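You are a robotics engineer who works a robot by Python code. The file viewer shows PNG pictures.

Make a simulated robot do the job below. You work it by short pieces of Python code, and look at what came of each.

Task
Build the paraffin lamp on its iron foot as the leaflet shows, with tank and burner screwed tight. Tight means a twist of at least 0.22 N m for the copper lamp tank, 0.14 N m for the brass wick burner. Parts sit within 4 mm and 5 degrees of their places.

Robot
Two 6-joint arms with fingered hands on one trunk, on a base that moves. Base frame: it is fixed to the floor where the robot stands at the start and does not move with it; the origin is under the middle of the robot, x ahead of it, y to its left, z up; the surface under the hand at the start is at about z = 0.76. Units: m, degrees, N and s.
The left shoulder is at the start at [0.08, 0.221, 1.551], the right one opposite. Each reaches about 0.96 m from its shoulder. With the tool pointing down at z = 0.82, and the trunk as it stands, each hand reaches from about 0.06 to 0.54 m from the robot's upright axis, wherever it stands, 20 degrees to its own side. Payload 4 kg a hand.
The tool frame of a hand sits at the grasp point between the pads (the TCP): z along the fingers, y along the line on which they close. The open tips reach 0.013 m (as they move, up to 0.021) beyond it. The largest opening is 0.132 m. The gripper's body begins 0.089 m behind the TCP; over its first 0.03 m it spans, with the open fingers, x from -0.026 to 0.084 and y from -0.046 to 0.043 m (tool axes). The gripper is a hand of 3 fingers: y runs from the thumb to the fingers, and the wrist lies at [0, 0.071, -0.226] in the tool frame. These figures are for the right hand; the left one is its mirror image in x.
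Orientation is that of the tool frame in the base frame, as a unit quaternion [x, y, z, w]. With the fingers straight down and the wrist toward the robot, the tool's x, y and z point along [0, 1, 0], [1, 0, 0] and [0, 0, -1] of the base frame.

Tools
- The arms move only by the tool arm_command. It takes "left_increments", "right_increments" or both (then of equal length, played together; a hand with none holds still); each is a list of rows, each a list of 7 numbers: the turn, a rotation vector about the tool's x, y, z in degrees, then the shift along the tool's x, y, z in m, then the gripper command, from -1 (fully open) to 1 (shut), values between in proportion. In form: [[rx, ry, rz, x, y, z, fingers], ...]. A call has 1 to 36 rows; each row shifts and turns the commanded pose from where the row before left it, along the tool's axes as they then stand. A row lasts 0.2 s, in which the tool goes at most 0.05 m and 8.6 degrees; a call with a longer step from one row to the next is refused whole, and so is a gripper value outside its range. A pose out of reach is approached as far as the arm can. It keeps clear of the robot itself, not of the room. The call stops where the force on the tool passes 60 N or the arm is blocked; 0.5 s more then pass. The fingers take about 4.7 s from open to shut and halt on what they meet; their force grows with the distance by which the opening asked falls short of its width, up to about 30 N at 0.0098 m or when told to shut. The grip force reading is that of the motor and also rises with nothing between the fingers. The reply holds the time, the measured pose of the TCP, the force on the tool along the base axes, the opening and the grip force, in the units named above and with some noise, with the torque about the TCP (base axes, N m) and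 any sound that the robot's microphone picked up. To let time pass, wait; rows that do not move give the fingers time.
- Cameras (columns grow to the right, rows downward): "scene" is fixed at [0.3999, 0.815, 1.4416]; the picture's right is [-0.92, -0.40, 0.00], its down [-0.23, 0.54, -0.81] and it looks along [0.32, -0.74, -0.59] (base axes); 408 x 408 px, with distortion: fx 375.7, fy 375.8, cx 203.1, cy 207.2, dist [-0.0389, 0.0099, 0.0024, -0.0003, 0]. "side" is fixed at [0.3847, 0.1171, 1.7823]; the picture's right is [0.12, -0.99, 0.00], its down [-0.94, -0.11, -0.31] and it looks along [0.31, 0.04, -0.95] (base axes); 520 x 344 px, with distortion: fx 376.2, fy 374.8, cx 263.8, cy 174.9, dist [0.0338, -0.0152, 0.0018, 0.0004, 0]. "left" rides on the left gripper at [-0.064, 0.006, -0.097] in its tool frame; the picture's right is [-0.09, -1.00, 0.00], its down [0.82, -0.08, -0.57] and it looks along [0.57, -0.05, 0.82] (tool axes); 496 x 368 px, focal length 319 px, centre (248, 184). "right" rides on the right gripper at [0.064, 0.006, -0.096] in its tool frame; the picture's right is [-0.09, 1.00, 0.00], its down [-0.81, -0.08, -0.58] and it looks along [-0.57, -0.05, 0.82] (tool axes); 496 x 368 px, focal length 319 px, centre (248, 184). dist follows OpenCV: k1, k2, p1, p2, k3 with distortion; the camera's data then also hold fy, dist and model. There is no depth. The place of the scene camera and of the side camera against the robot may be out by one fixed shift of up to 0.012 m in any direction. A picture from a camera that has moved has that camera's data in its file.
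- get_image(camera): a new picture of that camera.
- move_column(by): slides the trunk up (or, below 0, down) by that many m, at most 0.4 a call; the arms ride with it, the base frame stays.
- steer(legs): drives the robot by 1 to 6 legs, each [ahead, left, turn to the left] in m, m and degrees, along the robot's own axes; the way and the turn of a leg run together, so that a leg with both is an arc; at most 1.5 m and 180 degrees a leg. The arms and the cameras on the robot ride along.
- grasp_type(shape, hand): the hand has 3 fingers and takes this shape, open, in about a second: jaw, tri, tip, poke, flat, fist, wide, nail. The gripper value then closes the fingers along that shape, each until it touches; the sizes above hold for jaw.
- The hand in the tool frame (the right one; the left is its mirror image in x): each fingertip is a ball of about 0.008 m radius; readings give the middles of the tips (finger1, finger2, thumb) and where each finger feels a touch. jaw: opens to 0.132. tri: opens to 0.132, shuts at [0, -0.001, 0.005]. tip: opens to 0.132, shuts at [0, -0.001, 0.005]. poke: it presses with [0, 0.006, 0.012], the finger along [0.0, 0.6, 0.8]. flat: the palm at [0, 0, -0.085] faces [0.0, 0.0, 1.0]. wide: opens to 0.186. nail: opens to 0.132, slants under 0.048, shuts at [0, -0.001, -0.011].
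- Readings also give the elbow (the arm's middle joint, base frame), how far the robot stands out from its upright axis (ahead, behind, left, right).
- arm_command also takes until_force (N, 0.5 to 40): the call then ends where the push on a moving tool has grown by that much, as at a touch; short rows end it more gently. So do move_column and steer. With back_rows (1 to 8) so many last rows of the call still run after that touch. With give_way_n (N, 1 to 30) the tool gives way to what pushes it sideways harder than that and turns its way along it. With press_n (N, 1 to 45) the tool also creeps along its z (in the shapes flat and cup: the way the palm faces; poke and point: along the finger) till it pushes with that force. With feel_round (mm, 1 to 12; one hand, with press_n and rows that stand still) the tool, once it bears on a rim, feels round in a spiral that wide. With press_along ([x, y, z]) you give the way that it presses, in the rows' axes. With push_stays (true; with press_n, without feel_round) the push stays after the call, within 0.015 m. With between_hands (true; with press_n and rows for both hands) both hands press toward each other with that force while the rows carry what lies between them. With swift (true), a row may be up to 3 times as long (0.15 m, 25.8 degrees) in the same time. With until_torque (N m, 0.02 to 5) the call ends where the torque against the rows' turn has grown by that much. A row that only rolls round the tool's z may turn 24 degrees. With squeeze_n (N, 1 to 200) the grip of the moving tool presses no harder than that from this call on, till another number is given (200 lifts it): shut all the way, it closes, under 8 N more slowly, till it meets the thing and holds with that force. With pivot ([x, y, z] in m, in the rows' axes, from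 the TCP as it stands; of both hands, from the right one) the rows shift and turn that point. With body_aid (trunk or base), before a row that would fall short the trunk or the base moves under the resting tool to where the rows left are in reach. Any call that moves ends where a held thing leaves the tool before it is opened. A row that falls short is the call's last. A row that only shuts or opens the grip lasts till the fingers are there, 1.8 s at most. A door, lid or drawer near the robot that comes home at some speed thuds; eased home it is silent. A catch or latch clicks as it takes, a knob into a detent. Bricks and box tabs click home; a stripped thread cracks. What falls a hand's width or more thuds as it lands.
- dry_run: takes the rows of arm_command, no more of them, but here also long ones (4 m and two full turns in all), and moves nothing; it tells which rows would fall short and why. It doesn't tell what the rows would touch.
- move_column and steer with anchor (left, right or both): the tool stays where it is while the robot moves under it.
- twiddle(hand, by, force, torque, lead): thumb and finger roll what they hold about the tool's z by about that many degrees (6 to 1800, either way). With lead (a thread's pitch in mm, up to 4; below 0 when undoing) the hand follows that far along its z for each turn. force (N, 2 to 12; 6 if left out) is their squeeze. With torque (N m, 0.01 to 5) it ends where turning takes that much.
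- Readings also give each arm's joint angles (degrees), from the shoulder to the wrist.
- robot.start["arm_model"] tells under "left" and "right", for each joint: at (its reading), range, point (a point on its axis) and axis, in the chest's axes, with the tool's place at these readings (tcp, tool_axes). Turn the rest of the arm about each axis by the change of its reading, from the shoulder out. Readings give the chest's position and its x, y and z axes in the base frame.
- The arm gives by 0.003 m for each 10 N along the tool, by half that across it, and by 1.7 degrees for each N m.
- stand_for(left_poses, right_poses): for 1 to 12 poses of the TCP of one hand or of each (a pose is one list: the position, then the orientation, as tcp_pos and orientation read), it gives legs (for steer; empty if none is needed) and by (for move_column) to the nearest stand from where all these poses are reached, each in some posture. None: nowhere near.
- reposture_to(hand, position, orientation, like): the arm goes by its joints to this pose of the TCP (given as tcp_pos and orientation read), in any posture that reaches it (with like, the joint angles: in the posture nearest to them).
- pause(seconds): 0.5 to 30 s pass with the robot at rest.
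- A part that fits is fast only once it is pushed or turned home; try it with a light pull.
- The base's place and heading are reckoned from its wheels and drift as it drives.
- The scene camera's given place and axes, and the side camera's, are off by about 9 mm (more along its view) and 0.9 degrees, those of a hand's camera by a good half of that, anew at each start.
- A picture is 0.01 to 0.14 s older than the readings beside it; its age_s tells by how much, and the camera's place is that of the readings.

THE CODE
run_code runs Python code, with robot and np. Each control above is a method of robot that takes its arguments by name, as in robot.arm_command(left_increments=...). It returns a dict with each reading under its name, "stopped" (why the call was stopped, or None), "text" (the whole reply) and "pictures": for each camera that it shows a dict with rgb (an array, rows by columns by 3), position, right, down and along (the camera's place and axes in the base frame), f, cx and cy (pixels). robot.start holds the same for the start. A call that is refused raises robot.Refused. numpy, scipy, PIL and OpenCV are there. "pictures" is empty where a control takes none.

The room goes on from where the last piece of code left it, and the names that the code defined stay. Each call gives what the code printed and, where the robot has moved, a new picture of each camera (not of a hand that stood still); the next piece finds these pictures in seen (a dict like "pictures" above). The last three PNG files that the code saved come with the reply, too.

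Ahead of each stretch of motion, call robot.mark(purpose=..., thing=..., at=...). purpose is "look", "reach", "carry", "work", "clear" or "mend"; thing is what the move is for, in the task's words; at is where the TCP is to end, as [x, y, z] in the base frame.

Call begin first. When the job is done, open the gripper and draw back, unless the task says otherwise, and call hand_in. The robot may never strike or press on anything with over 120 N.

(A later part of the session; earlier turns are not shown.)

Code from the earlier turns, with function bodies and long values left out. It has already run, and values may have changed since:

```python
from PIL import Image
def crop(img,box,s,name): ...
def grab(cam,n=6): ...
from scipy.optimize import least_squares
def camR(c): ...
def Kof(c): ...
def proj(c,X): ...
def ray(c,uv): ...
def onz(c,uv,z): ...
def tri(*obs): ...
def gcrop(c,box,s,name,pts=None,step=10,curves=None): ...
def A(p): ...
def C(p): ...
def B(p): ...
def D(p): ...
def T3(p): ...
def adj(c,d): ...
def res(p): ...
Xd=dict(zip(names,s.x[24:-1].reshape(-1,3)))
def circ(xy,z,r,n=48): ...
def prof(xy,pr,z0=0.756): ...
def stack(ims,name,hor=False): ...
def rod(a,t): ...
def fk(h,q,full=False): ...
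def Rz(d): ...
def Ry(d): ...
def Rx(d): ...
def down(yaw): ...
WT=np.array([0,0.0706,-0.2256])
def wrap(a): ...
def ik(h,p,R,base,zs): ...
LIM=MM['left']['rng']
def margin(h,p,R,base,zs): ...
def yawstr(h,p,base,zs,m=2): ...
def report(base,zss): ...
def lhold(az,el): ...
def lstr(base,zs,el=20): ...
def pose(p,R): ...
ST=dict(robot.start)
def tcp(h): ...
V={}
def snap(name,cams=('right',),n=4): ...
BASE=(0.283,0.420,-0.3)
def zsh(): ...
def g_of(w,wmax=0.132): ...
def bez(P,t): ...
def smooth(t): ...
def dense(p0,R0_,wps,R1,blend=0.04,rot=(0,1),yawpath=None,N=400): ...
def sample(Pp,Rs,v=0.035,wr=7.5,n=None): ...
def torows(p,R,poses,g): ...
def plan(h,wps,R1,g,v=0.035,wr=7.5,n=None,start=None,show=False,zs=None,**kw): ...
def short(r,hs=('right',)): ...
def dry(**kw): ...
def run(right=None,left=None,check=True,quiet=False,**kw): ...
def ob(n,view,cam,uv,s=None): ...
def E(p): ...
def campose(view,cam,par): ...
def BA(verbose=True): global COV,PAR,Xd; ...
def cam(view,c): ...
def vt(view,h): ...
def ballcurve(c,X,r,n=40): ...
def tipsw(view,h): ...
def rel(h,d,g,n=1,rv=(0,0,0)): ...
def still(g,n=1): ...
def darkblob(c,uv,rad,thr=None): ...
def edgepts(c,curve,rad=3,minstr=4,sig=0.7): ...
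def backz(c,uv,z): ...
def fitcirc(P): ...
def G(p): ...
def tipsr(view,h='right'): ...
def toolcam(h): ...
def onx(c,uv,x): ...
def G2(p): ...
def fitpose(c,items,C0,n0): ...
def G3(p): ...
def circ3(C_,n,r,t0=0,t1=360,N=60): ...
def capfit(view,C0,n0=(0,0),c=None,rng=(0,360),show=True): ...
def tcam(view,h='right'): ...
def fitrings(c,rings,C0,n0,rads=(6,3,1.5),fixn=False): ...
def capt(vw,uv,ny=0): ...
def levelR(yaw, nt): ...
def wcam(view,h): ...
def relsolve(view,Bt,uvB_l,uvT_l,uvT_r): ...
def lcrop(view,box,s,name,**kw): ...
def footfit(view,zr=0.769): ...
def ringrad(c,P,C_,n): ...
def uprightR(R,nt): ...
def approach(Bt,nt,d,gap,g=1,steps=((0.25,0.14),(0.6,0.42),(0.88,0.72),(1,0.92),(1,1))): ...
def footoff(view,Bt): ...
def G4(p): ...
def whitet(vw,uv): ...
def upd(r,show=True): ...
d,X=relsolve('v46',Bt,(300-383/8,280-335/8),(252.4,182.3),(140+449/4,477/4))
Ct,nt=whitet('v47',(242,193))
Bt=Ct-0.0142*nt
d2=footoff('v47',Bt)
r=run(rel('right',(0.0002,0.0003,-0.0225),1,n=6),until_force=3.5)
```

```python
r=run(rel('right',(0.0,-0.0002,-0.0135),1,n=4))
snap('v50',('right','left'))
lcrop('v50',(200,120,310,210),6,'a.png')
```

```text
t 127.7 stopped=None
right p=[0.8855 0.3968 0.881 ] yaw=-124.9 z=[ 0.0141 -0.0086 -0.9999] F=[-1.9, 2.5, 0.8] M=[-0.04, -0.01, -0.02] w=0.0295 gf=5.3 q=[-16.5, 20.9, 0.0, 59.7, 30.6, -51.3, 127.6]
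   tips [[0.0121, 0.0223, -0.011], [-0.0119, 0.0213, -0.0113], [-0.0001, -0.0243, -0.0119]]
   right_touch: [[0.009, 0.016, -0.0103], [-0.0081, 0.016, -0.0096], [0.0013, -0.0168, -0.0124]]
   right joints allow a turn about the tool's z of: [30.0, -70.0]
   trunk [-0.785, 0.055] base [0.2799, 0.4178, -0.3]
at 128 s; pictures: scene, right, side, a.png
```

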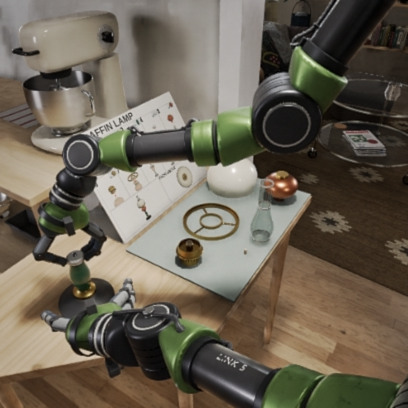

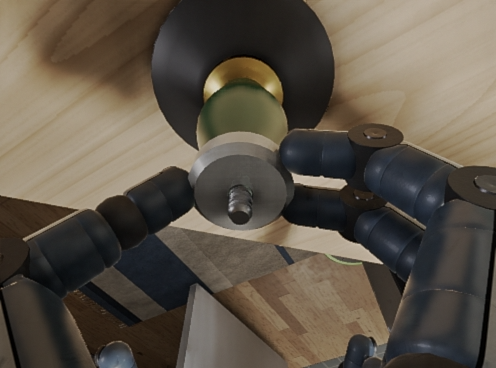

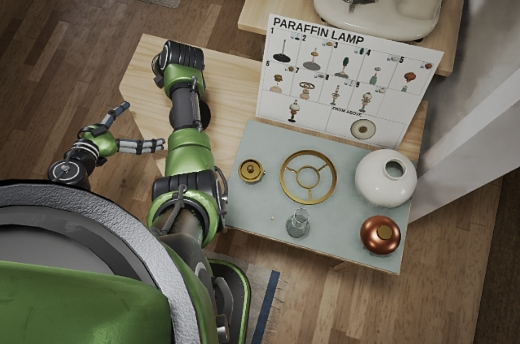

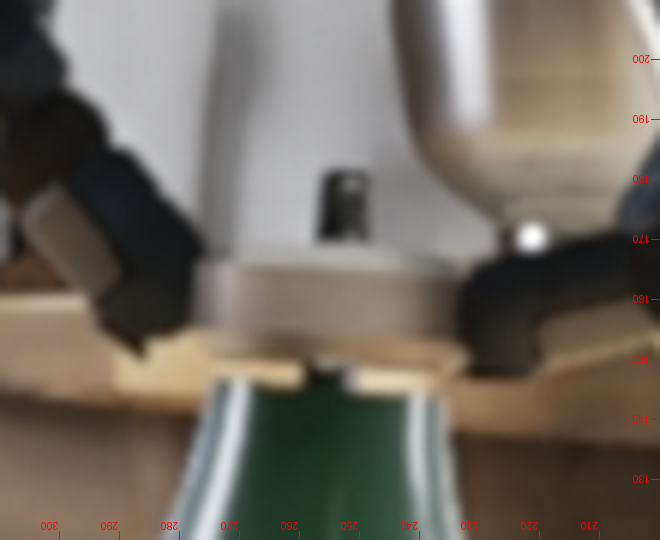

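```python
r=run(rel('right',(-0.0005,0.0005,-0.0022),1,n=2))
robot.mark(purpose="clear",thing="white bead",at=[0.884,0.397,0.95])
r=run(still(g_of(0.0485),2))
snap('v51',('right','left','side','scene'))
lcrop('v51',(200,120,310,210),6,'a.png')
print(Xd)
print(LIM)
for z in (0.93,0.95,0.97,1.0,1.02):
    for zs in (1.44,1.49,1.536,1.59):
        print(z,zs,yawstr('right',(0.8845,0.397,z),BASE,zs))
print('tank',yawstr('right',(0.582,-0.1565,0.82),BASE,zsh()),yawstr('right',(0.582,-0.1565,0.95),BASE,zsh()))
```

```text
t 128.3 stopped=None
right p=[0.8833 0.397  0.877 ] yaw=-124.9 z=[ 0.0166 -0.0073 -0.9998] F=[-0.6, -0.6, 1.3] M=[0.02, -0.03, 0.02] w=0.0294 gf=3.3 q=[-16.7, 21.0, 0.0, 59.2, 30.8, -50.7, 127.3]
   tips [[0.0121, 0.0223, -0.011], [-0.0127, 0.0216, -0.0109], [-0.0001, -0.0243, -0.0119]]
   right_touch: [[0.0097, 0.016, -0.011], [-0.0072, 0.0163, -0.0082], [0.0019, -0.0173, -0.0115]]
   right joints allow a turn about the tool's z of: [30.0, -70.0]
   trunk [-0.785, 0.055] base [0.2799, 0.4177, -0.3]
t 129.7 stopped=None
right p=[0.883  0.3966 0.8763] yaw=-124.9 z=[ 0.0147 -0.0067 -0.9999] F=[-0.7, -0.5, 0.3] M=[0.02, 0.02, 0.03] w=0.0482 gf=0.1 q=[-16.7, 20.9, 0.0, 59.2, 30.8, -50.7, 127.3]
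   tips [[0.012, 0.0316, -0.0108], [-0.0119, 0.0316, -0.0117], [0.0, -0.0333, -0.0122]]
   left_mean force: [0.21, 0.18, 0.17]
   right_mean force: [0.12, -0.04, 0.83]
   right joints allow a turn about the tool's z of: [30.0, -70.0]
   trunk [-0.785, 0.055] base [0.2799, 0.4177, -0.3]
{'green': array([0.6015, 0.1196, 0.8431]), 'white': array([ 0.563 , -0.0682,  0.7819]), 'chim': array([0.5803, 0.0539, 0.947 ]), 'ring': array([0.7303, 0.0329, 0.7716]), 'burner': array([0.7222, 0.194 , 0.822 ]), 'cap': array([0.8289, 0.1892, 0.7838]), 'tank': array([ 0.5819, -0.1565,  0.8548]), 'shade': array([ 0.7411, -0.1707,  0.883 ]), 'm1': array([ 0.4956, -0.2193,  0.7665]), 'm2': array([0.893 , 0.2243, 0.7665]), 'rodtop': array([0.8835, 0.398 , 0.909 ]), 'rodbase': array([0.8837, 0.3982, 0.7923]), 'lTL': array([1.0553, 0.1793, 1.0264]), 'lTR': array([ 0.9869, -0.2366,  1.0272]), 'lBL': array([0.9072, 0.2043, 0.7642]), 't1': array([1.1627, 0.5999, 0.7634]), 't2': array([0.9546, 0.6314, 0.7639]), 'm3': array([0.5763, 0.2756, 0.7667]), 'lf': array([0.9079, 0.1948, 0.7723]), 'lf2': array([0.9509, 0.1871, 0.8468])}
[[-107.  107.]
 [ -66.  124.]
 [   2.  147.]
 [-164.  164.]
 [-115.  115.]
 [-172.  172.]]
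0.93 1.44 ##.###########.............#########
0.93 1.49 ##.#############.........###########
0.93 1.536 ##.#############.........###########
0.93 1.59 ##.#########.................#######
0.95 1.44 ##.##########...............########
0.95 1.49 ##.############...........##########
0.95 1.536 ##.##############.......############
0.95 1.59 ##.##########...............########
0.97 1.44 ##.##########...............########
0.97 1.49 ##.###########.............#########
0.97 1.536 ##.#############.........###########
0.97 1.59 ##.############...........##########
1.0 1.44 ##..########.................#######
1.0 1.49 ##.##########...............########
1.0 1.536 ##.############............#########
1.0 1.59 ##.##############.......############
1.02 1.44 ##..########.................#######
1.02 1.49 ##.##########...............########
1.02 1.536 ##.###########.............#########
1.02 1.59 ##.##############.......############
tank ##############################.##### ######..............##########.#####
at 130 s; pictures: scene, right, side, a.png
```

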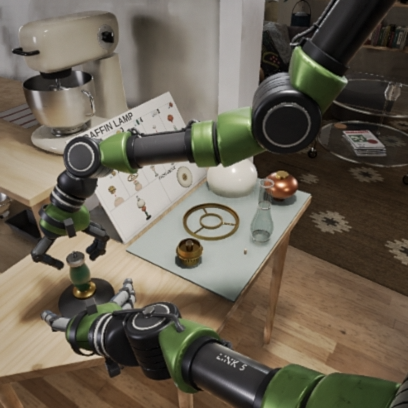

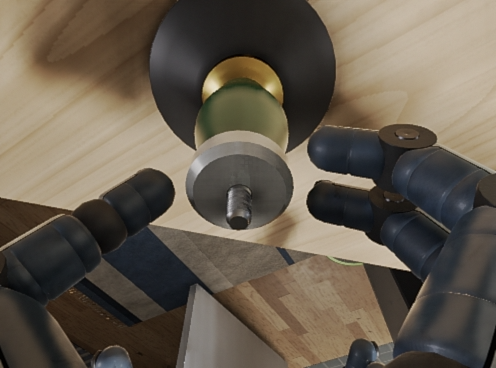

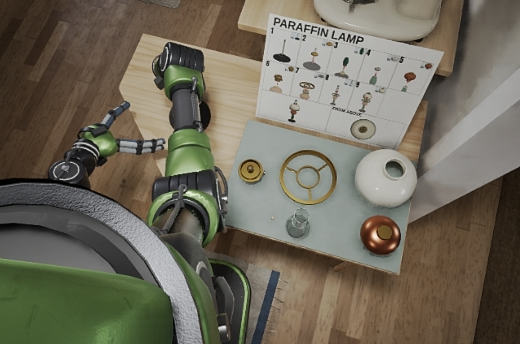

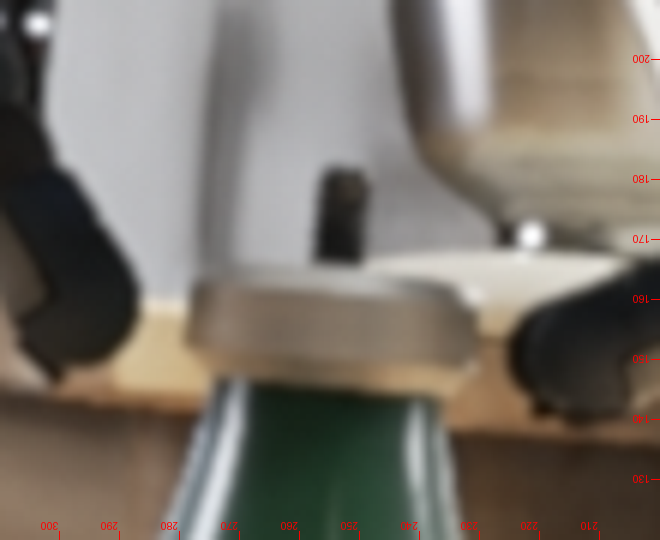

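```python
print(WT, ST['stands out'])
def dt(yaw,t): return down(yaw)@Rx(t)
for t in (-17,-12,-8,-5,-3,0,3,5,8,12,17):
    print(t, np.round(dt(0,t)@WT,3))
    for z in (0.948,):
        for zs in (1.50,1.52,1.536):
            print('   ',z,zs,''.join('#' if margin('right',(0.8845,0.397,z),dt(y,t),BASE,zs)>2 else '.' for y in range(-180,180,10)))
c=cam('v51','scene'); c2=cam('v51','side')
```

```text
[ 0.      0.0706 -0.2256] [0.677, 0.29, 0.313, 0.31]
-17 [0.002 0.    0.236]
    0.948 1.5 ##..#############.......############
    0.948 1.52 ##..##############.....#############
    0.948 1.536 ##.#################################
-12 [0.022 0.    0.235]
    0.948 1.5 ##.#############.........###########
    0.948 1.52 ##.##############.......############
    0.948 1.536 ##.################...##############
-8 [0.039 0.    0.233]
    0.948 1.5 ##.#############.........###########
    0.948 1.52 ##.##############.......############
    0.948 1.536 ##.################...##############
-5 [0.051 0.    0.231]
    0.948 1.5 ##.#############..........##########
    0.948 1.52 ##.##############.......############
    0.948 1.536 ##.#################.###############
-3 [0.059 0.    0.229]
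    0.948 1.5 ##.############...........##########
    0.948 1.52 ##.##############.......############
    0.948 1.536 ##.#################################
0 [0.071 0.    0.226]
    0.948 1.5 ##.############...........##########
    0.948 1.52 ##.###############.....#############
    0.948 1.536 ##.##############.......############
3 [0.082 0.    0.222]
    0.948 1.5 ##.############...........##########
    0.948 1.52 ##.##############.......############
    0.948 1.536 ##.#############.........###########
5 [0.09  0.    0.219]
    0.948 1.5 ##.############...........##########
    0.948 1.52 ##.#############.........###########
    0.948 1.536 ##.############...........##########
8 [0.101 0.    0.214]
    0.948 1.5 ##.#############.........###########
    0.948 1.52 ##.############...........##########
    0.948 1.536 ##.###########.............#########
12 [0.116 0.    0.206]
    0.948 1.5 ##.############...........##########
    0.948 1.52 ##.###########.............#########
    0.948 1.536 ##.##########...............########
17 [0.133 0.    0.195]
    0.948 1.5 ##.###########.............#########
    0.948 1.52 ##.##########...............########
    0.948 1.536 ##.##########...............########
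at 130 s; pictures: none, as the robot has not moved
```

```python
for dx,dy in ((0,0),(0.02,0),(0.03,0.02),(0.04,0.04),(0.02,0.08),(0.06,0.0),(0.06,0.06)):
    B=(BASE[0]+dx,BASE[1]+dy,BASE[2])
    for z in (0.948,1.02):
        out=[]
        for zs in (1.52,1.536,1.55,1.565,1.59):
            m=min(margin('right',(0.8845,0.397,z),down(y),B,zs) for y in range(-140,180,10))
            ml=margin('left',(0.883,0.397,0.845),lhold(-42,28),B,zs)
            out.append('%.3f: %.1f/%.1f'%(zs,m,ml))
        print(dx,dy,z,out)
for y in range(-160,201,20):
    s=ik('right',(0.8845,0.397,0.948),down(y),BASE,1.53); print(y,None if s is None else np.round(s[0]))
print(robot.start['stands out'])
Image.fromarray(V['v51']['side']['rgb']).resize((1040,688),Image.BICUBIC).save('a.png')
Image.fromarray(V['v51']['scene']['rgb']).resize((1020,1020),Image.BICUBIC).save('b.png')
```

```text
0 0 0.948 ['1.520: -0.5/31.5', '1.536: -99.0/24.9', '1.550: -99.0/17.9', '1.565: -99.0/7.3', '1.590: -99.0/-99.0']
0 0 1.02 ['1.520: -16.4/31.5', '1.536: -13.3/24.9', '1.550: -10.3/17.9', '1.565: -6.7/7.3', '1.590: 1.2/-99.0']
0.02 0 0.948 ['1.520: -5.5/35.6', '1.536: -1.0/29.5', '1.550: 1.3/23.3', '1.565: -99.0/15.0', '1.590: -99.0/-99.0']
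0.02 0 1.02 ['1.520: -19.9/35.6', '1.536: -17.1/29.5', '1.550: -14.5/23.3', '1.565: -11.6/15.0', '1.590: -6.0/-99.0']
0.03 0.02 0.948 ['1.520: -9.3/35.3', '1.536: -5.7/29.2', '1.550: -2.2/22.9', '1.565: 2.4/14.5', '1.590: -99.0/-99.0']
0.03 0.02 1.02 ['1.520: -22.5/35.3', '1.536: -19.9/29.2', '1.550: -17.4/22.9', '1.565: -14.7/14.5', '1.590: -9.8/-99.0']
0.04 0.04 0.948 ['1.520: -12.2/34.7', '1.536: -8.9/28.5', '1.550: -5.9/22.1', '1.565: -2.3/13.5', '1.590: 5.4/-99.0']
0.04 0.04 1.02 ['1.520: -24.7/34.7', '1.536: -22.1/28.5', '1.550: -19.8/22.1', '1.565: -17.2/13.5', '1.590: -12.5/-99.0']
0.02 0.08 0.948 ['1.520: -10.7/24.4', '1.536: -7.3/16.2', '1.550: -4.1/6.0', '1.565: -0.1/-99.0', '1.590: -2.7/-99.0']
0.02 0.08 1.02 ['1.520: -23.5/24.4', '1.536: -20.9/16.2', '1.550: -18.5/6.0', '1.565: -15.9/-99.0', '1.590: -11.1/-99.0']
0.06 0.0 0.948 ['1.520: -12.8/42.2', '1.536: -9.7/36.9', '1.550: -6.7/31.6', '1.565: -3.3/25.1', '1.590: 3.7/10.0']
0.06 0.0 1.02 ['1.520: -25.2/42.2', '1.536: -22.7/36.9', '1.550: -20.3/31.6', '1.565: -17.8/25.1', '1.590: -13.2/10.0']
0.06 0.06 0.948 ['1.520: -15.6/35.4', '1.536: -12.7/29.4', '1.550: -10.0/23.1', '1.565: -6.9/14.8', '1.590: -1.3/-99.0']
0.06 0.06 1.02 ['1.520: -27.5/35.4', '1.536: -25.0/29.4', '1.550: -22.8/23.1', '1.565: -20.3/14.8', '1.590: -16.0/-99.0']
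-160 [ -21.   17.   78.   -1.  -55. -179.]
-140 [-18.  17.  77.  16. -58. 154.]
-120 [-16.  20.  74.  29. -66. 130.]
-100 [-14.  23.  68.  37. -76. 110.]
-80 [-14.  28.  61.  40. -87.  92.]
-60 [-14.  33.  53.  38. -97.  75.]
-40 [ -15.   39.   43.   33. -105.   57.]
-20 [ -17.   45.   32.   24. -109.   38.]
0 [ -19.   52.   18.   12. -108.   18.]
20 None
40 [ -23.   52.   17.  -11. -107.  -17.]
60 [ -25.   45.   31.  -23. -109.  -36.]
80 [ -27.   39.   42.  -32. -105.  -55.]
100 [-28.  33.  52. -38. -98. -73.]
120 [-28.  28.  61. -40. -88. -91.]
140 [ -28.   24.   68.  -38.  -77. -109.]
160 [ -26.   20.   73.  -30.  -66. -128.]
180 [ -24.   18.   77.  -18.  -58. -152.]
200 [ -21.   17.   78.   -1.  -55. -179.]
[0.804, 0.291, 0.29, 0.316]
at 130 s; pictures: a.png, b.png
```

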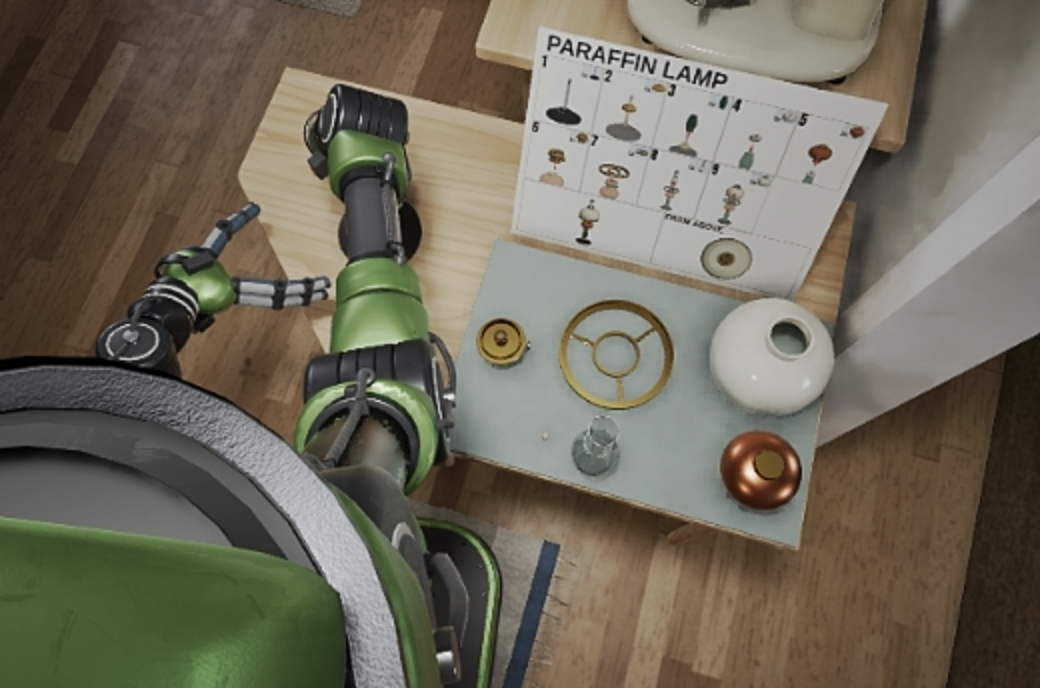

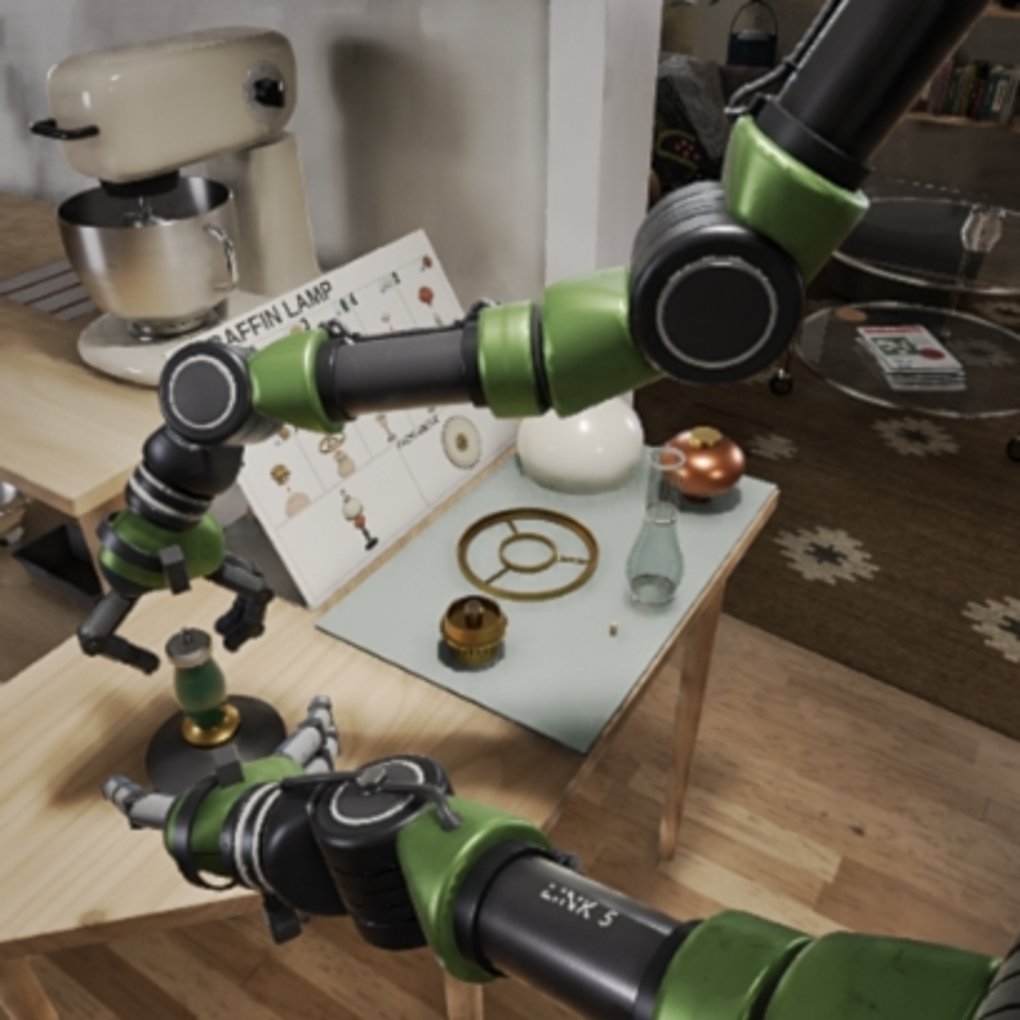

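```python
p,R=tcp('right')
tgt=np.array([0.582,-0.1565,0.905])
rows=plan('right',[p+[0,0,0.085],(0.74,0.06,1.0),(0.60,-0.135,0.985),tgt],down(-120),-1,v=0.045,blend=0.07,show=True)
n=len(rows)
for i,rw in enumerate(rows): rw[6]=float(np.interp(i,[1,14],[g_of(0.0485),-1]))
print(n)
robot.mark(purpose="reach",thing="copper lamp tank",at=[0.582,-0.1565,0.824])
r=run(rows)
snap('v52',('right','side','scene'))
c=wcam('v52','right')
gcrop(c,(0,0,496,368),2,'a.png',step=20,curves=[circ(Xd['tank'],0.855,0.018),circ(Xd['tank'],0.82,0.051)])
```

```text
[0.883  0.3966 0.8908] [-17.  20.  63.  30. -53. 129.]
[0.8816 0.3934 0.9194] [-16.  19.  70.  28. -58. 132.]
[0.8722 0.3713 0.9546] [-14.  16.  80.  28. -66. 133.]
[0.8563 0.3338 0.9685] [-10.  12.  87.  29. -71. 131.]
[0.8394 0.294  0.9731] [ -5.   9.  92.  31. -75. 127.]
[0.8225 0.2543 0.9777] [ -0.   6.  96.  33. -79. 123.]
[0.8056 0.2145 0.9822] [  6.   4. 100.  35. -83. 119.]
[0.7887 0.1747 0.9868] [ 12.   3. 102.  37. -88. 115.]
[0.7719 0.135  0.9914] [ 18.   2. 104.  39. -93. 110.]
[0.7542 0.0955 0.9954] [ 24.   2. 104.  40. -97. 106.]
[0.7339 0.0571 0.9972] [  31.    2.  105.   41. -102.  101.]
[0.711  0.0202 0.9967] [  37.    2.  104.   42. -106.   96.]
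[ 0.686  -0.0152  0.9942] [  43.    3.  103.   42. -110.   91.]
[ 0.6607 -0.0504  0.9915] [  49.    4.  101.   42. -113.   86.]
[ 0.6354 -0.0856  0.9885] [  55.    6.   98.   41. -116.   80.]
[ 0.6113 -0.1187  0.975 ] [  60.    8.   93.   39. -118.   74.]
[ 0.5928 -0.1432  0.9448] [  64.   10.   86.   36. -116.   66.]
[ 0.5851 -0.1528  0.9187] [  65.   11.   80.   35. -113.   62.]
[ 0.582  -0.1565  0.905 ] [  66.   12.   77.   34. -111.   60.]
19
Traceback (most recent call last):
  File "code77", line 8, in <module>
    r=run(rows)
  File "code15", line 20, in run
    if bad: raise RuntimeError(bad)
            ^^^^^^^^^^^^^^^^^^^^^^^
RuntimeError: {'right hand would fall short': 'row 15, 16 (row 15: joint 5 at its end (1 is at the shoulder); short by 0.02 m and 0.0 degrees; another posture of the arm reaches the last pose; with body_aid the robot looks for a place from which the rows are in reach)'}
at 130 s; pictures: scene, side
```

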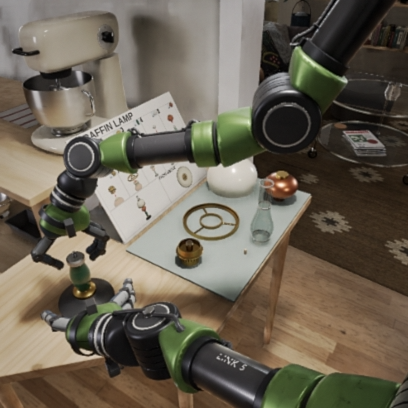

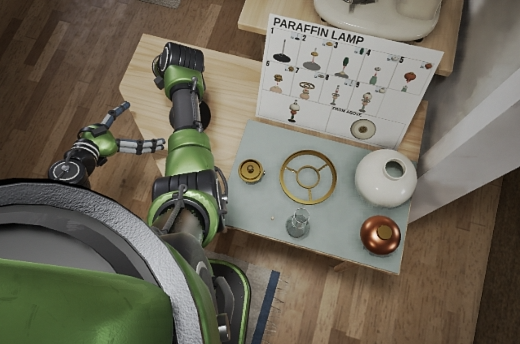

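```python
p,R=tcp('right')
tgt=np.array([0.582,-0.1565,0.885])
rows=plan('right',[p+[0,0,0.075],(0.76,0.06,0.96),(0.60,-0.135,0.935),tgt],down(-135),-1,v=0.045,blend=0.06,show=True)
n=len(rows)
for i,rw in enumerate(rows): rw[6]=float(np.interp(i,[1,12],[g_of(0.0485),-1]))
print(n)
robot.mark(purpose="reach",thing="copper lamp tank",at=[0.582,-0.1565,0.824])
r=run(rows)
snap('v52',('right','side','scene'))
c=wcam('v52','right')
gcrop(c,(0,0,496,368),2,'a.png',step=20,curves=[circ(Xd['tank'],0.855,0.018),circ(Xd['tank'],0.82,0.051)])
```

```text
[0.883  0.3966 0.8911] [-17.  20.  63.  29. -53. 130.]
[0.8814 0.3921 0.9203] [-16.  18.  70.  27. -58. 133.]
[0.8705 0.3624 0.9492] [-13.  15.  80.  27. -65. 134.]
[0.8553 0.3209 0.9533] [ -9.  11.  86.  29. -68. 131.]
[0.84   0.279  0.9543] [ -4.   8.  90.  31. -71. 128.]
[0.8248 0.2372 0.9554] [  2.   5.  93.  32. -75. 124.]
[0.8095 0.1954 0.9565] [  8.   4.  96.  34. -78. 120.]
[0.7942 0.1536 0.9576] [ 14.   3.  97.  36. -82. 115.]
[0.7789 0.1118 0.9586] [ 20.   2.  98.  37. -85. 111.]
[0.7605 0.0712 0.9585] [ 27.   2.  98.  39. -89. 106.]
[0.7371 0.0334 0.9562] [ 33.   2.  98.  40. -92. 102.]
[ 0.7096 -0.0014  0.9521] [ 40.   2.  97.  40. -95.  97.]
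[ 0.6815 -0.0356  0.9477] [ 46.   2.  96.  41. -99.  92.]
[ 0.6534 -0.0699  0.9433] [  52.    3.   94.   40. -102.   87.]
[ 0.6254 -0.104   0.9377] [  58.    5.   91.   40. -104.   82.]
[ 0.5998 -0.135   0.9192] [  64.    7.   85.   39. -104.   76.]
[ 0.5869 -0.1506  0.8977] [  66.    9.   79.   38. -102.   72.]
[ 0.582  -0.1565  0.885 ] [  67.   10.   76.   37. -101.   70.]
18
t 134.5 stopped=None
right p=[ 0.5815 -0.1564  0.8837] yaw=-134.7 z=[ 0.0003 -0.0045 -1.    ] F=[-1.0, -0.1, 0.0] M=[0.0, 0.0, 0.01] w=0.1318 gf=0.2 q=[66.6, 9.8, 0.0, 76.1, 37.2, -100.7, 69.9]
   tips [[0.0125, 0.0737, 0.0051], [-0.0121, 0.0745, 0.0046], [0.0005, -0.0753, 0.0038]]
   right joints allow a turn about the tool's z of: [90.0, -30.0]
   trunk [-0.785, 0.055] base [0.2799, 0.4177, -0.3]
at 134 s; pictures: scene, right, side, a.png
```

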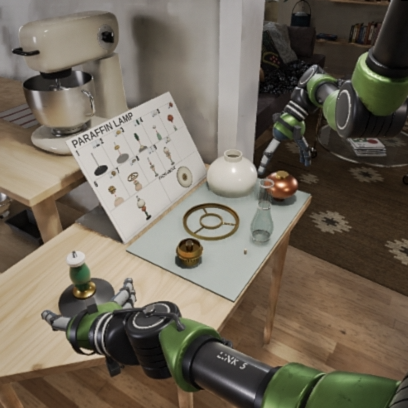

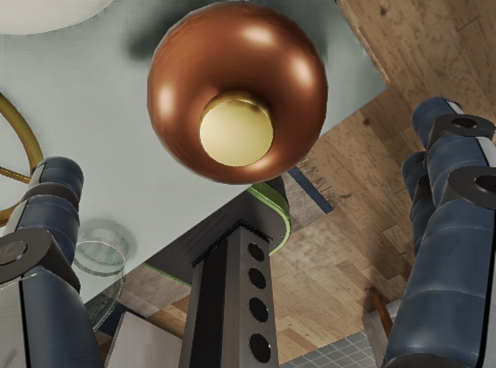

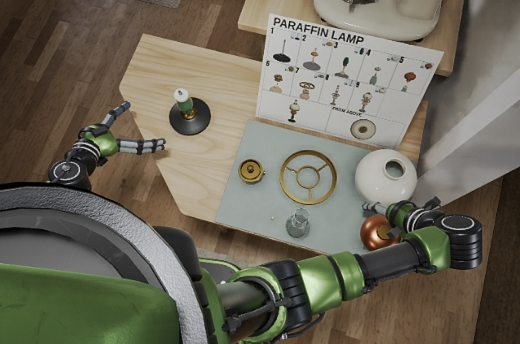

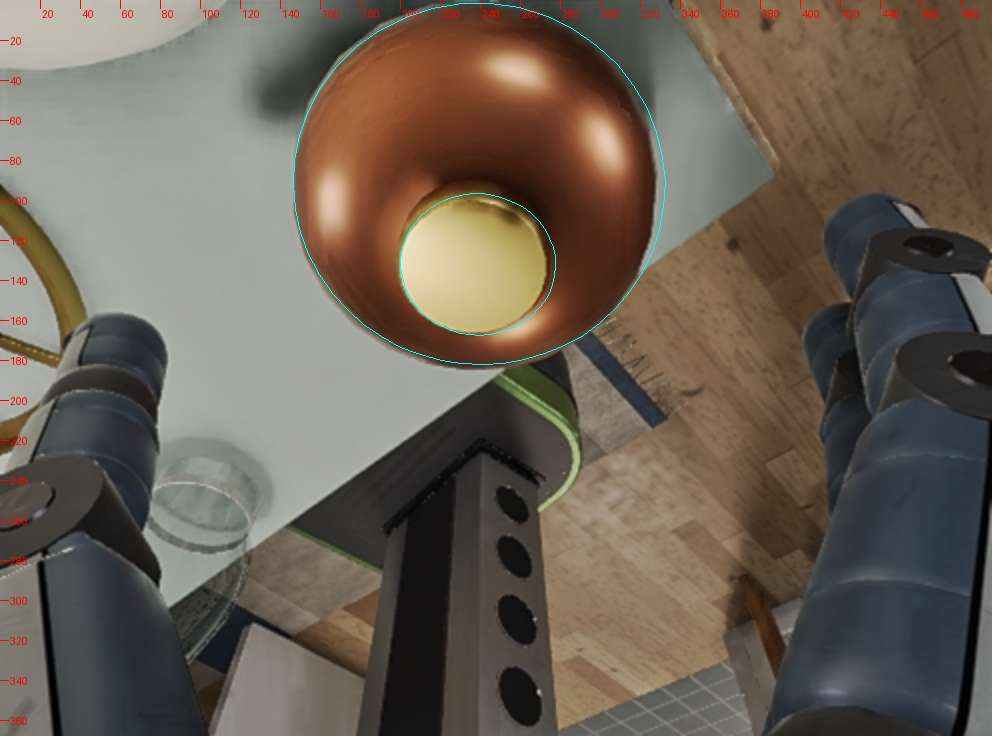

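```python
T0=np.array([0.582,-0.1565,0.815])
lst=[]
for v in V:
    for cn in ('right','left','scene','side'):
        if cn in V[v]:
            try:
                c=wcam(v,cn) if cn in('right','left') else cam(v,cn)
            except Exception as e:
                continue
            d=T0-np.asarray(c['position'])
            if d@np.asarray(c['along'])<=0: continue
            u=proj(c,[T0])[0]; H,W=c['rgb'].shape[:2]
            if 0<u[0]<W and 0<u[1]<H and cn in('right','left'):
                lst.append((v,cn,u.round(),round(np.linalg.norm(d),3),round(np.degrees(np.arcsin(-d[2]/np.linalg.norm(d))))))
for l in lst: print(l)
c=cam('v51','scene'); u=proj(c,[T0])[0].astype(int)
gcrop(c,(u[0]-28,u[1]-28,u[0]+28,u[1]+28),14,'a.png',curves=[circ(Xd['tank'],0.855,0.018),circ(Xd['tank'],0.82,0.051),circ(Xd['tank'],0.767,0.017)])
```

```text
('v1', 'right', array([ 79., 351.]), np.float64(0.698), 25)
('v52', 'right', array([240., 103.]), np.float64(0.187), 69)
at 134 s; pictures: a.png
```

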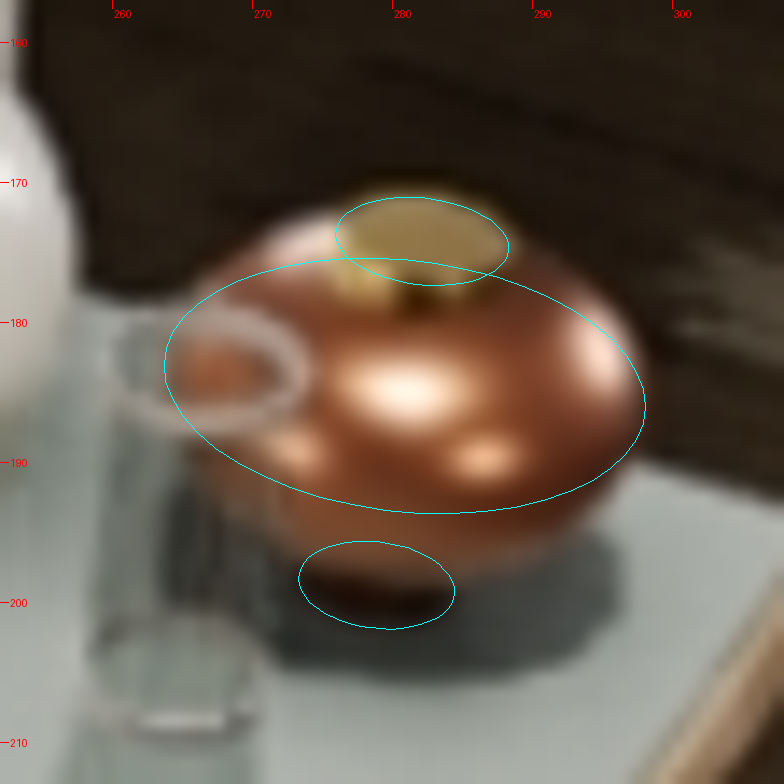

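```python
from scipy.spatial import ConvexHull
def tankpts(x):
    cx,cy,z0,Rm,bu,bl=x[:6]; P=[]
    for t in np.radians(np.linspace(-75,70,30)):
        P.append(circ((cx,cy),z0+(bu if t>0 else bl)*np.sin(t),Rm*np.cos(t),90))
    return np.concatenate(P)
def hull(c,P):
    uv=proj(c,P); h=ConvexHull(uv); return h,uv
x=np.array([0.5825,-0.1558,0.82,0.050,0.028,0.042])
cams=[wcam('v52','right'),cam('v51','scene'),cam('v51','side')]
for it,rad in enumerate((5,3,2)):
    E=[]
    for k,c in enumerate(cams):
        P=tankpts(x); h,uv=hull(c,P); e=edgepts(c,P[h.vertices],rad if k==0 else 2)
        if k==1: e=e[(e[:,0]>287)|(e[:,1]>192)|((e[:,0]<275)&(e[:,1]<177))]
        E.append(e)
    def f(y):
        P=tankpts(y); out=[]
        for k,(c,e) in enumerate(zip(cams,E)):
            h,uv=hull(c,P); out.append((e@h.equations[:,:2].T+h.equations[:,2]).max(1))
        return np.concatenate(out)
    s=least_squares(f,x,x_scale=0.001,loss='cauchy',f_scale=0.3,diff_step=1e-4); x=s.x; print(x,np.median(np.abs(s.fun)),[len(e) for e in E])
TK=x.copy()
c=cams[0]
for z in (0.851,0.853,0.855,0.857):
    e=edgepts(c,circ((0.5828,-0.1557),0.855,0.017,80),3); X=np.array([onz(c,u,z) for u in e]); print(z,fitcirc(X))
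ims=[]
for c,w in zip(cams,(110,26,26)):
    u=proj(c,[T0])[0].astype(int); P=tankpts(x); h,uv=hull(c,P)
    ims.append(gcrop(c,(u[0]-w,u[1]-w,u[0]+w,u[1]+w),260/w,'t.png',curves=[P[h.vertices]],step=0))
stack(ims,'a.png',True)
c=wcam('v1','right')
gcrop(c,(40,310,140,368),8,'b.png')
```

```text
[ 0.583  -0.1562  0.8157  0.0502  0.0375  0.0321] 0.41893317772530736 [91, 87, 89]
[ 0.583  -0.1561  0.8166  0.05    0.036   0.0334] 0.46794760374200095 [97, 87, 87]
[ 0.5828 -0.156   0.8167  0.0499  0.036   0.0337] 0.42736643947034736 [86, 87, 88]
0.851 (array([ 0.5815, -0.1538,  0.0176]), np.float64(0.00013627551472742902))
0.853 (array([ 0.5821, -0.1546,  0.0173]), np.float64(0.0001352142909068002))
0.855 (array([ 0.5827, -0.1554,  0.017 ]), np.float64(0.00013418627669494962))
0.857 (array([ 0.5833, -0.1562,  0.0168]), np.float64(0.00013316694161930043))
at 134 s; pictures: t.png, a.png, b.png
```

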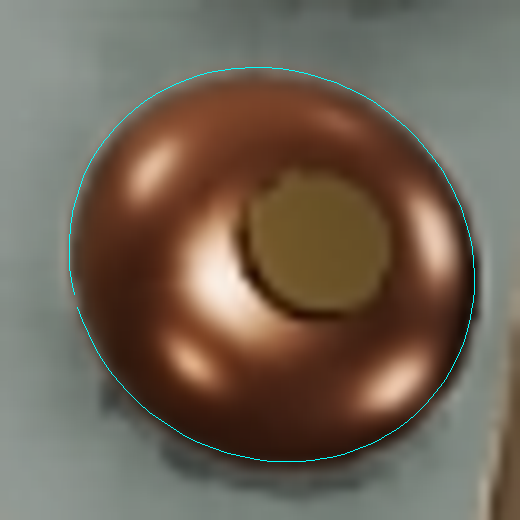

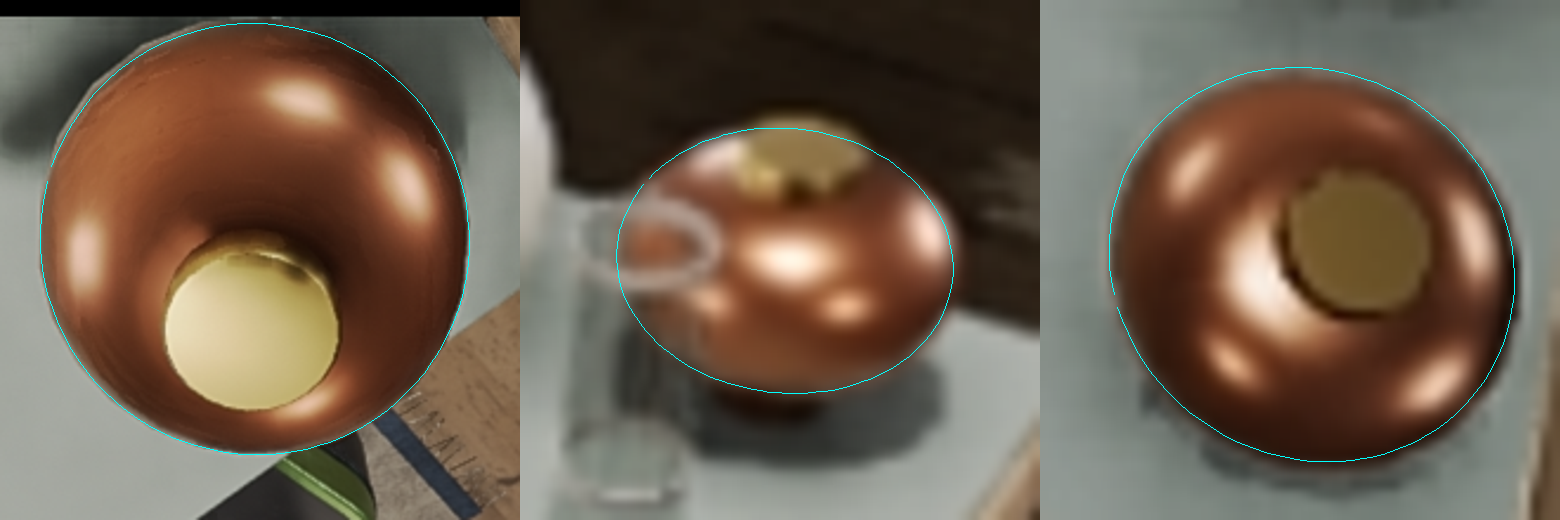

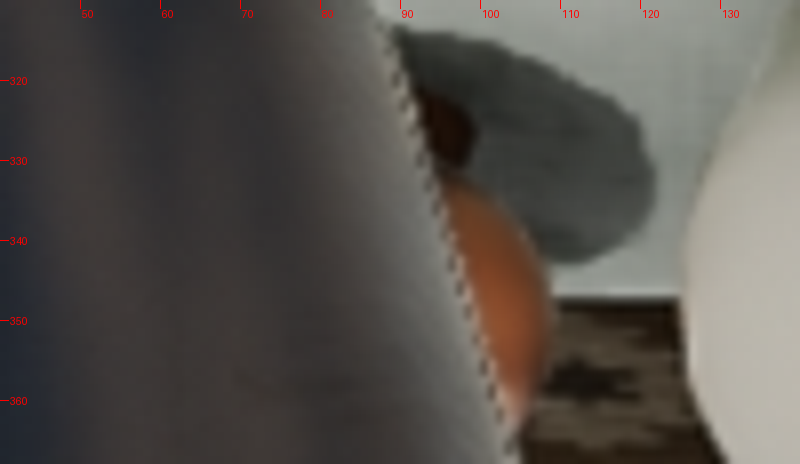

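```python
r=upd(robot.grasp_type(shape='jaw',hand='right'),False)
rows=plan('right',[(0.5828,-0.1556,0.8215)],down(-135),-1,v=0.02)
r=run(rows)
snap('v53',('right',))
c=wcam('v53','right')
P=tankpts(TK); h,uv=hull(c,P)
gcrop(c,(0,0,496,368),2,'a.png',step=20,curves=[P[h.vertices],circ(TK,0.8555,0.017),circ(TK,0.8167,0.05)])
for z in (0.851,0.853,0.855,0.857):
    e=edgepts(c,circ((0.5828,-0.1557),0.855,0.017,80),6); X=np.array([onz(c,u,z) for u in e]); print(z,fitcirc(X))
```

```text
t 137.0 stopped=None
right p=[ 0.5851 -0.1546  0.8217] yaw=-135.0 z=[-0.0055  0.0023 -1.    ] F=[-0.2, 0.0, 0.3] M=[-0.06, 0.01, -0.01] w=0.1318 gf=0.1 q=[66.1, 12.9, 0.0, 61.1, 36.7, -90.8, 63.7]
   tips [[0.0125, 0.0737, 0.0051], [-0.0121, 0.0745, 0.0046], [0.0005, -0.0753, 0.0038]]
   right joints allow a turn about the tool's z of: [90.0, -250.0]
   trunk [-0.785, 0.055] base [0.2799, 0.4177, -0.3]
0.851 (array([ 0.5802, -0.1526,  0.0179]), np.float64(8.69293581797978e-05))
0.853 (array([ 0.5813, -0.154 ,  0.0175]), np.float64(8.415297344945699e-05))
0.855 (array([ 0.5825, -0.1555,  0.017 ]), np.float64(8.138469286364178e-05))
0.857 (array([ 0.5837, -0.1569,  0.0165]), np.float64(7.862485481572451e-05))
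at 137 s; pictures: scene, right, side, a.png
```

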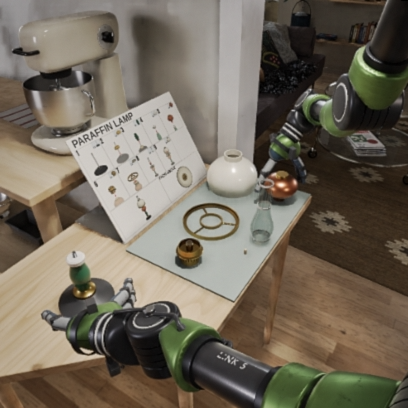

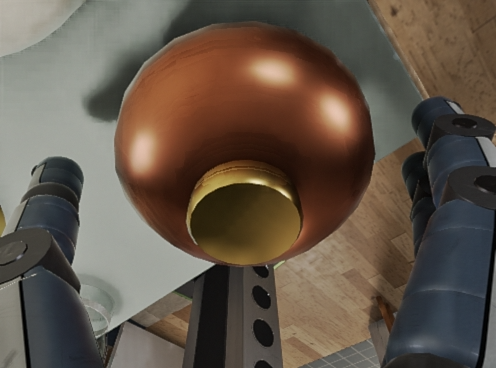

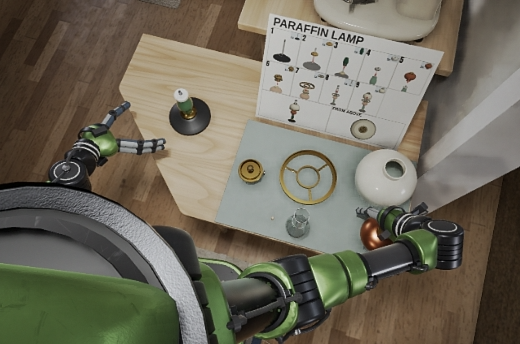

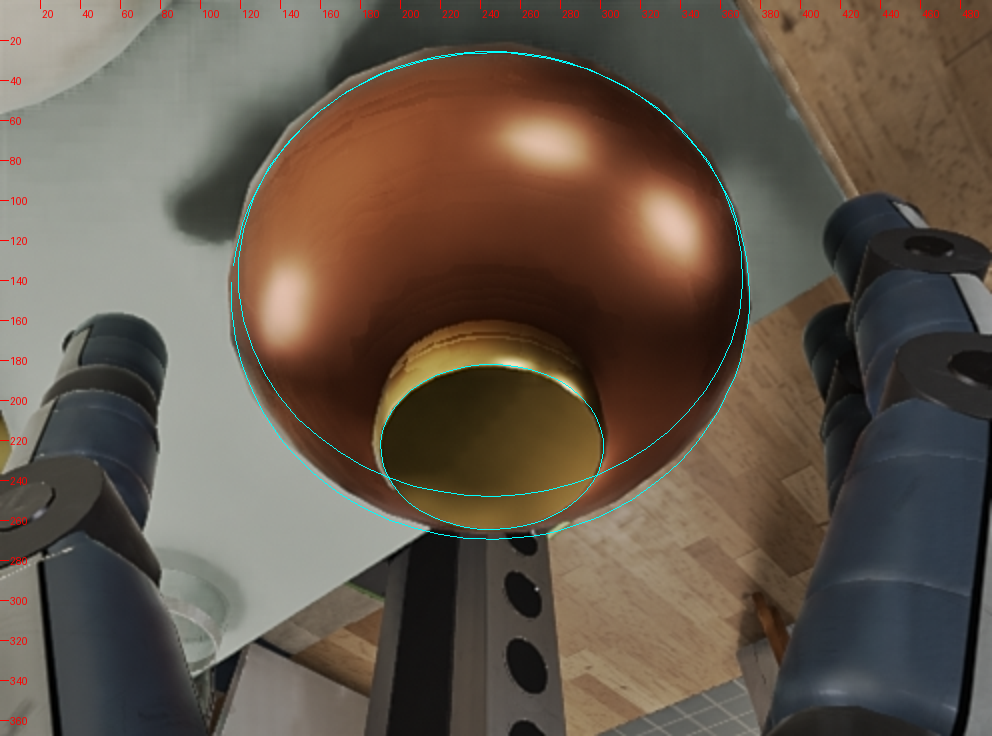

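```python
rows=rel('right',(-0.0018,-0.0005,0),g_of(0.118),n=2)+still(1,1)
r=run(rows,squeeze_n=18)
snap('v54',('right',))
c=wcam('v54','right')
gcrop(c,(0,0,496,368),2,'a.png',step=20,curves=[circ((0.5826,-0.1555),0.855,0.017),circ((0.5826,-0.1555),0.8167,0.051)])
print(fitrings(c,[(0,0.017,(0,360))],(0.5826,-0.1555,0.855),(0,0,1)))
print(fitrings(wcam('v53','right'),[(0,0.017,(0,360))],(0.5826,-0.1555,0.855),(0,0,1)))
```

```text
t 139.9 stopped=None
right p=[ 0.5834 -0.155   0.8225] yaw=-135.0 z=[-0.0055  0.0023 -1.    ] F=[1.5, 0.7, 1.0] M=[0.02, -0.01, -0.03] w=0.0925 gf=18.2 q=[66.4, 13.0, 0.0, 61.1, 36.6, -91.0, 63.4]
   tips [[0.0121, 0.0553, 0.0053], [-0.012, 0.0548, 0.0047], [0.0002, -0.0543, 0.0035]]
   right_touch: [[0.0112, 0.05, 0.0069], [-0.0097, 0.0505, 0.0068], [-0.0001, -0.0499, 0.0048]]
   right joints allow a turn about the tool's z of: [90.0, -250.0]
   trunk [-0.785, 0.055] base [0.2799, 0.4177, -0.3]
(array([ 0.5818, -0.1555,  0.8555]), array([-0.0041, -0.0035,  1.    ]), np.float64(0.07101484384786777), [57])
(array([ 0.5825, -0.1553,  0.8548]), array([-0.0006,  0.0008,  1.    ]), np.float64(0.06591597106783698), [58])
at 140 s; pictures: scene, right, side, a.png
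```

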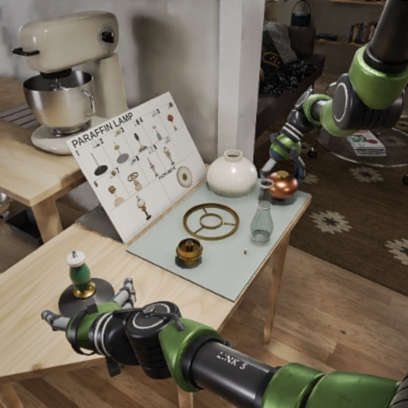

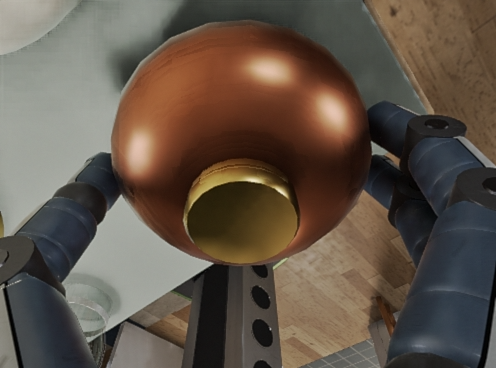

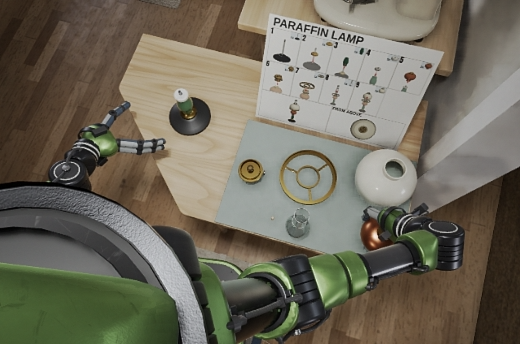

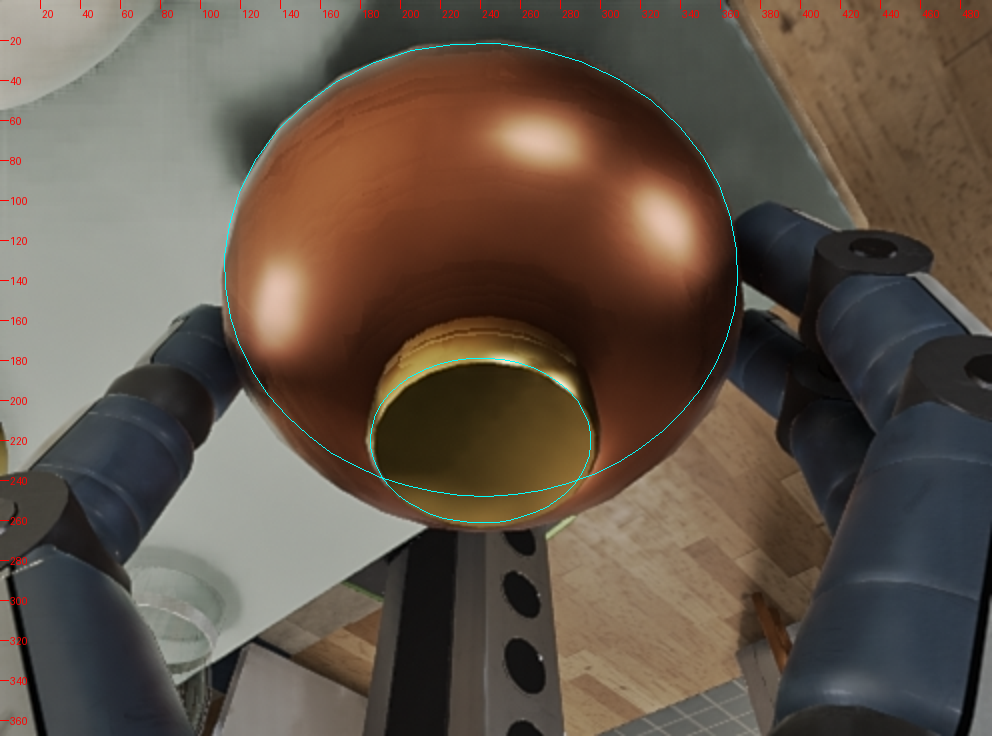

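```python
p,R=tcp('right')
Ct,nt,_,_=fitrings(tcam('v54'),[(0,0.017,(0,360))],(0,0.001,-0.033),(0,0,-1)); print(Ct,nt, 'up in tool',R.T@[0,0,1])
tgt=np.array([0.8835,0.3970,0.974])
rows=plan('right',[p+[0,0,0.085],(0.70,0.0,0.945),(0.875,0.37,0.997),tgt],down(-28),1,v=0.035,wr=8.2,blend=0.045,rot=(0.3,1.0),show=True)
print(len(rows))
print(dry(right_increments=rows))
```

```text
[-0.0009  0.0016 -0.033 ] [-0.0081  0.0095 -0.9999] up in tool [-0.0055  0.0023 -1.    ]
[ 0.5834 -0.155   0.8336] [ 67.  12.  64.  36. -93.  65.]
[ 0.5834 -0.155   0.8559] [ 67.  11.  70.  37. -97.  67.]
[ 0.5864 -0.151   0.8887] [  66.    9.   77.   37. -101.   72.]
[ 0.6006 -0.1321  0.9113] [  63.    7.   84.   38. -103.   77.]
[ 0.6201 -0.1063  0.9193] [  59.    5.   88.   39. -102.   81.]
[ 0.6398 -0.08    0.9256] [  55.    3.   91.   40. -100.   85.]
[ 0.6595 -0.0538  0.932 ] [ 50.   2.  94.  40. -98.  90.]
[ 0.6792 -0.0275  0.9383] [ 46.   1.  96.  40. -97.  92.]
[ 0.6973 -0.      0.944 ] [ 41.   1.  97.  40. -98.  93.]
[0.7134 0.0288 0.949 ] [  36.    1.   97.   40. -100.   92.]
[0.7278 0.0587 0.9533] [  31.    2.   97.   41. -102.   91.]
[0.7418 0.0884 0.9574] [  26.    3.   96.   41. -104.   89.]
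[0.755  0.1164 0.9614] [  21.    5.   95.   41. -106.   87.]
[0.7678 0.1433 0.9651] [  17.    7.   93.   40. -108.   84.]
[0.7802 0.1696 0.9688] [  13.    9.   91.   40. -111.   81.]
[0.7927 0.1959 0.9725] [   9.   11.   89.   40. -113.   78.]
[0.8052 0.2225 0.9763] [   5.   14.   85.   39. -115.   75.]
[0.8182 0.25   0.9801] [   1.   17.   82.   38. -117.   71.]
[0.832  0.279  0.9842] [  -3.   21.   77.   37. -118.   67.]
[0.8462 0.309  0.9884] [  -7.   25.   71.   35. -119.   62.]
[0.8603 0.3391 0.9923] [ -10.   30.   65.   33. -119.   58.]
[0.8736 0.3695 0.9895] [ -13.   35.   56.   31. -117.   53.]
[0.8807 0.3885 0.9807] [ -15.   38.   48.   30. -114.   50.]
[0.8835 0.397  0.974 ] [ -16.   40.   44.   29. -112.   48.]
24
{'right hand would fall short': 'row 17, 18, 19, 20, 21 (row 17: joint 5 at its end (1 is at the shoulder); short by 0.004 m and 1.0 degrees; another posture of the arm reaches the last pose; with body_aid the robot looks for a place from which the rows are in reach)'}
at 140 s; pictures: scene, side
```

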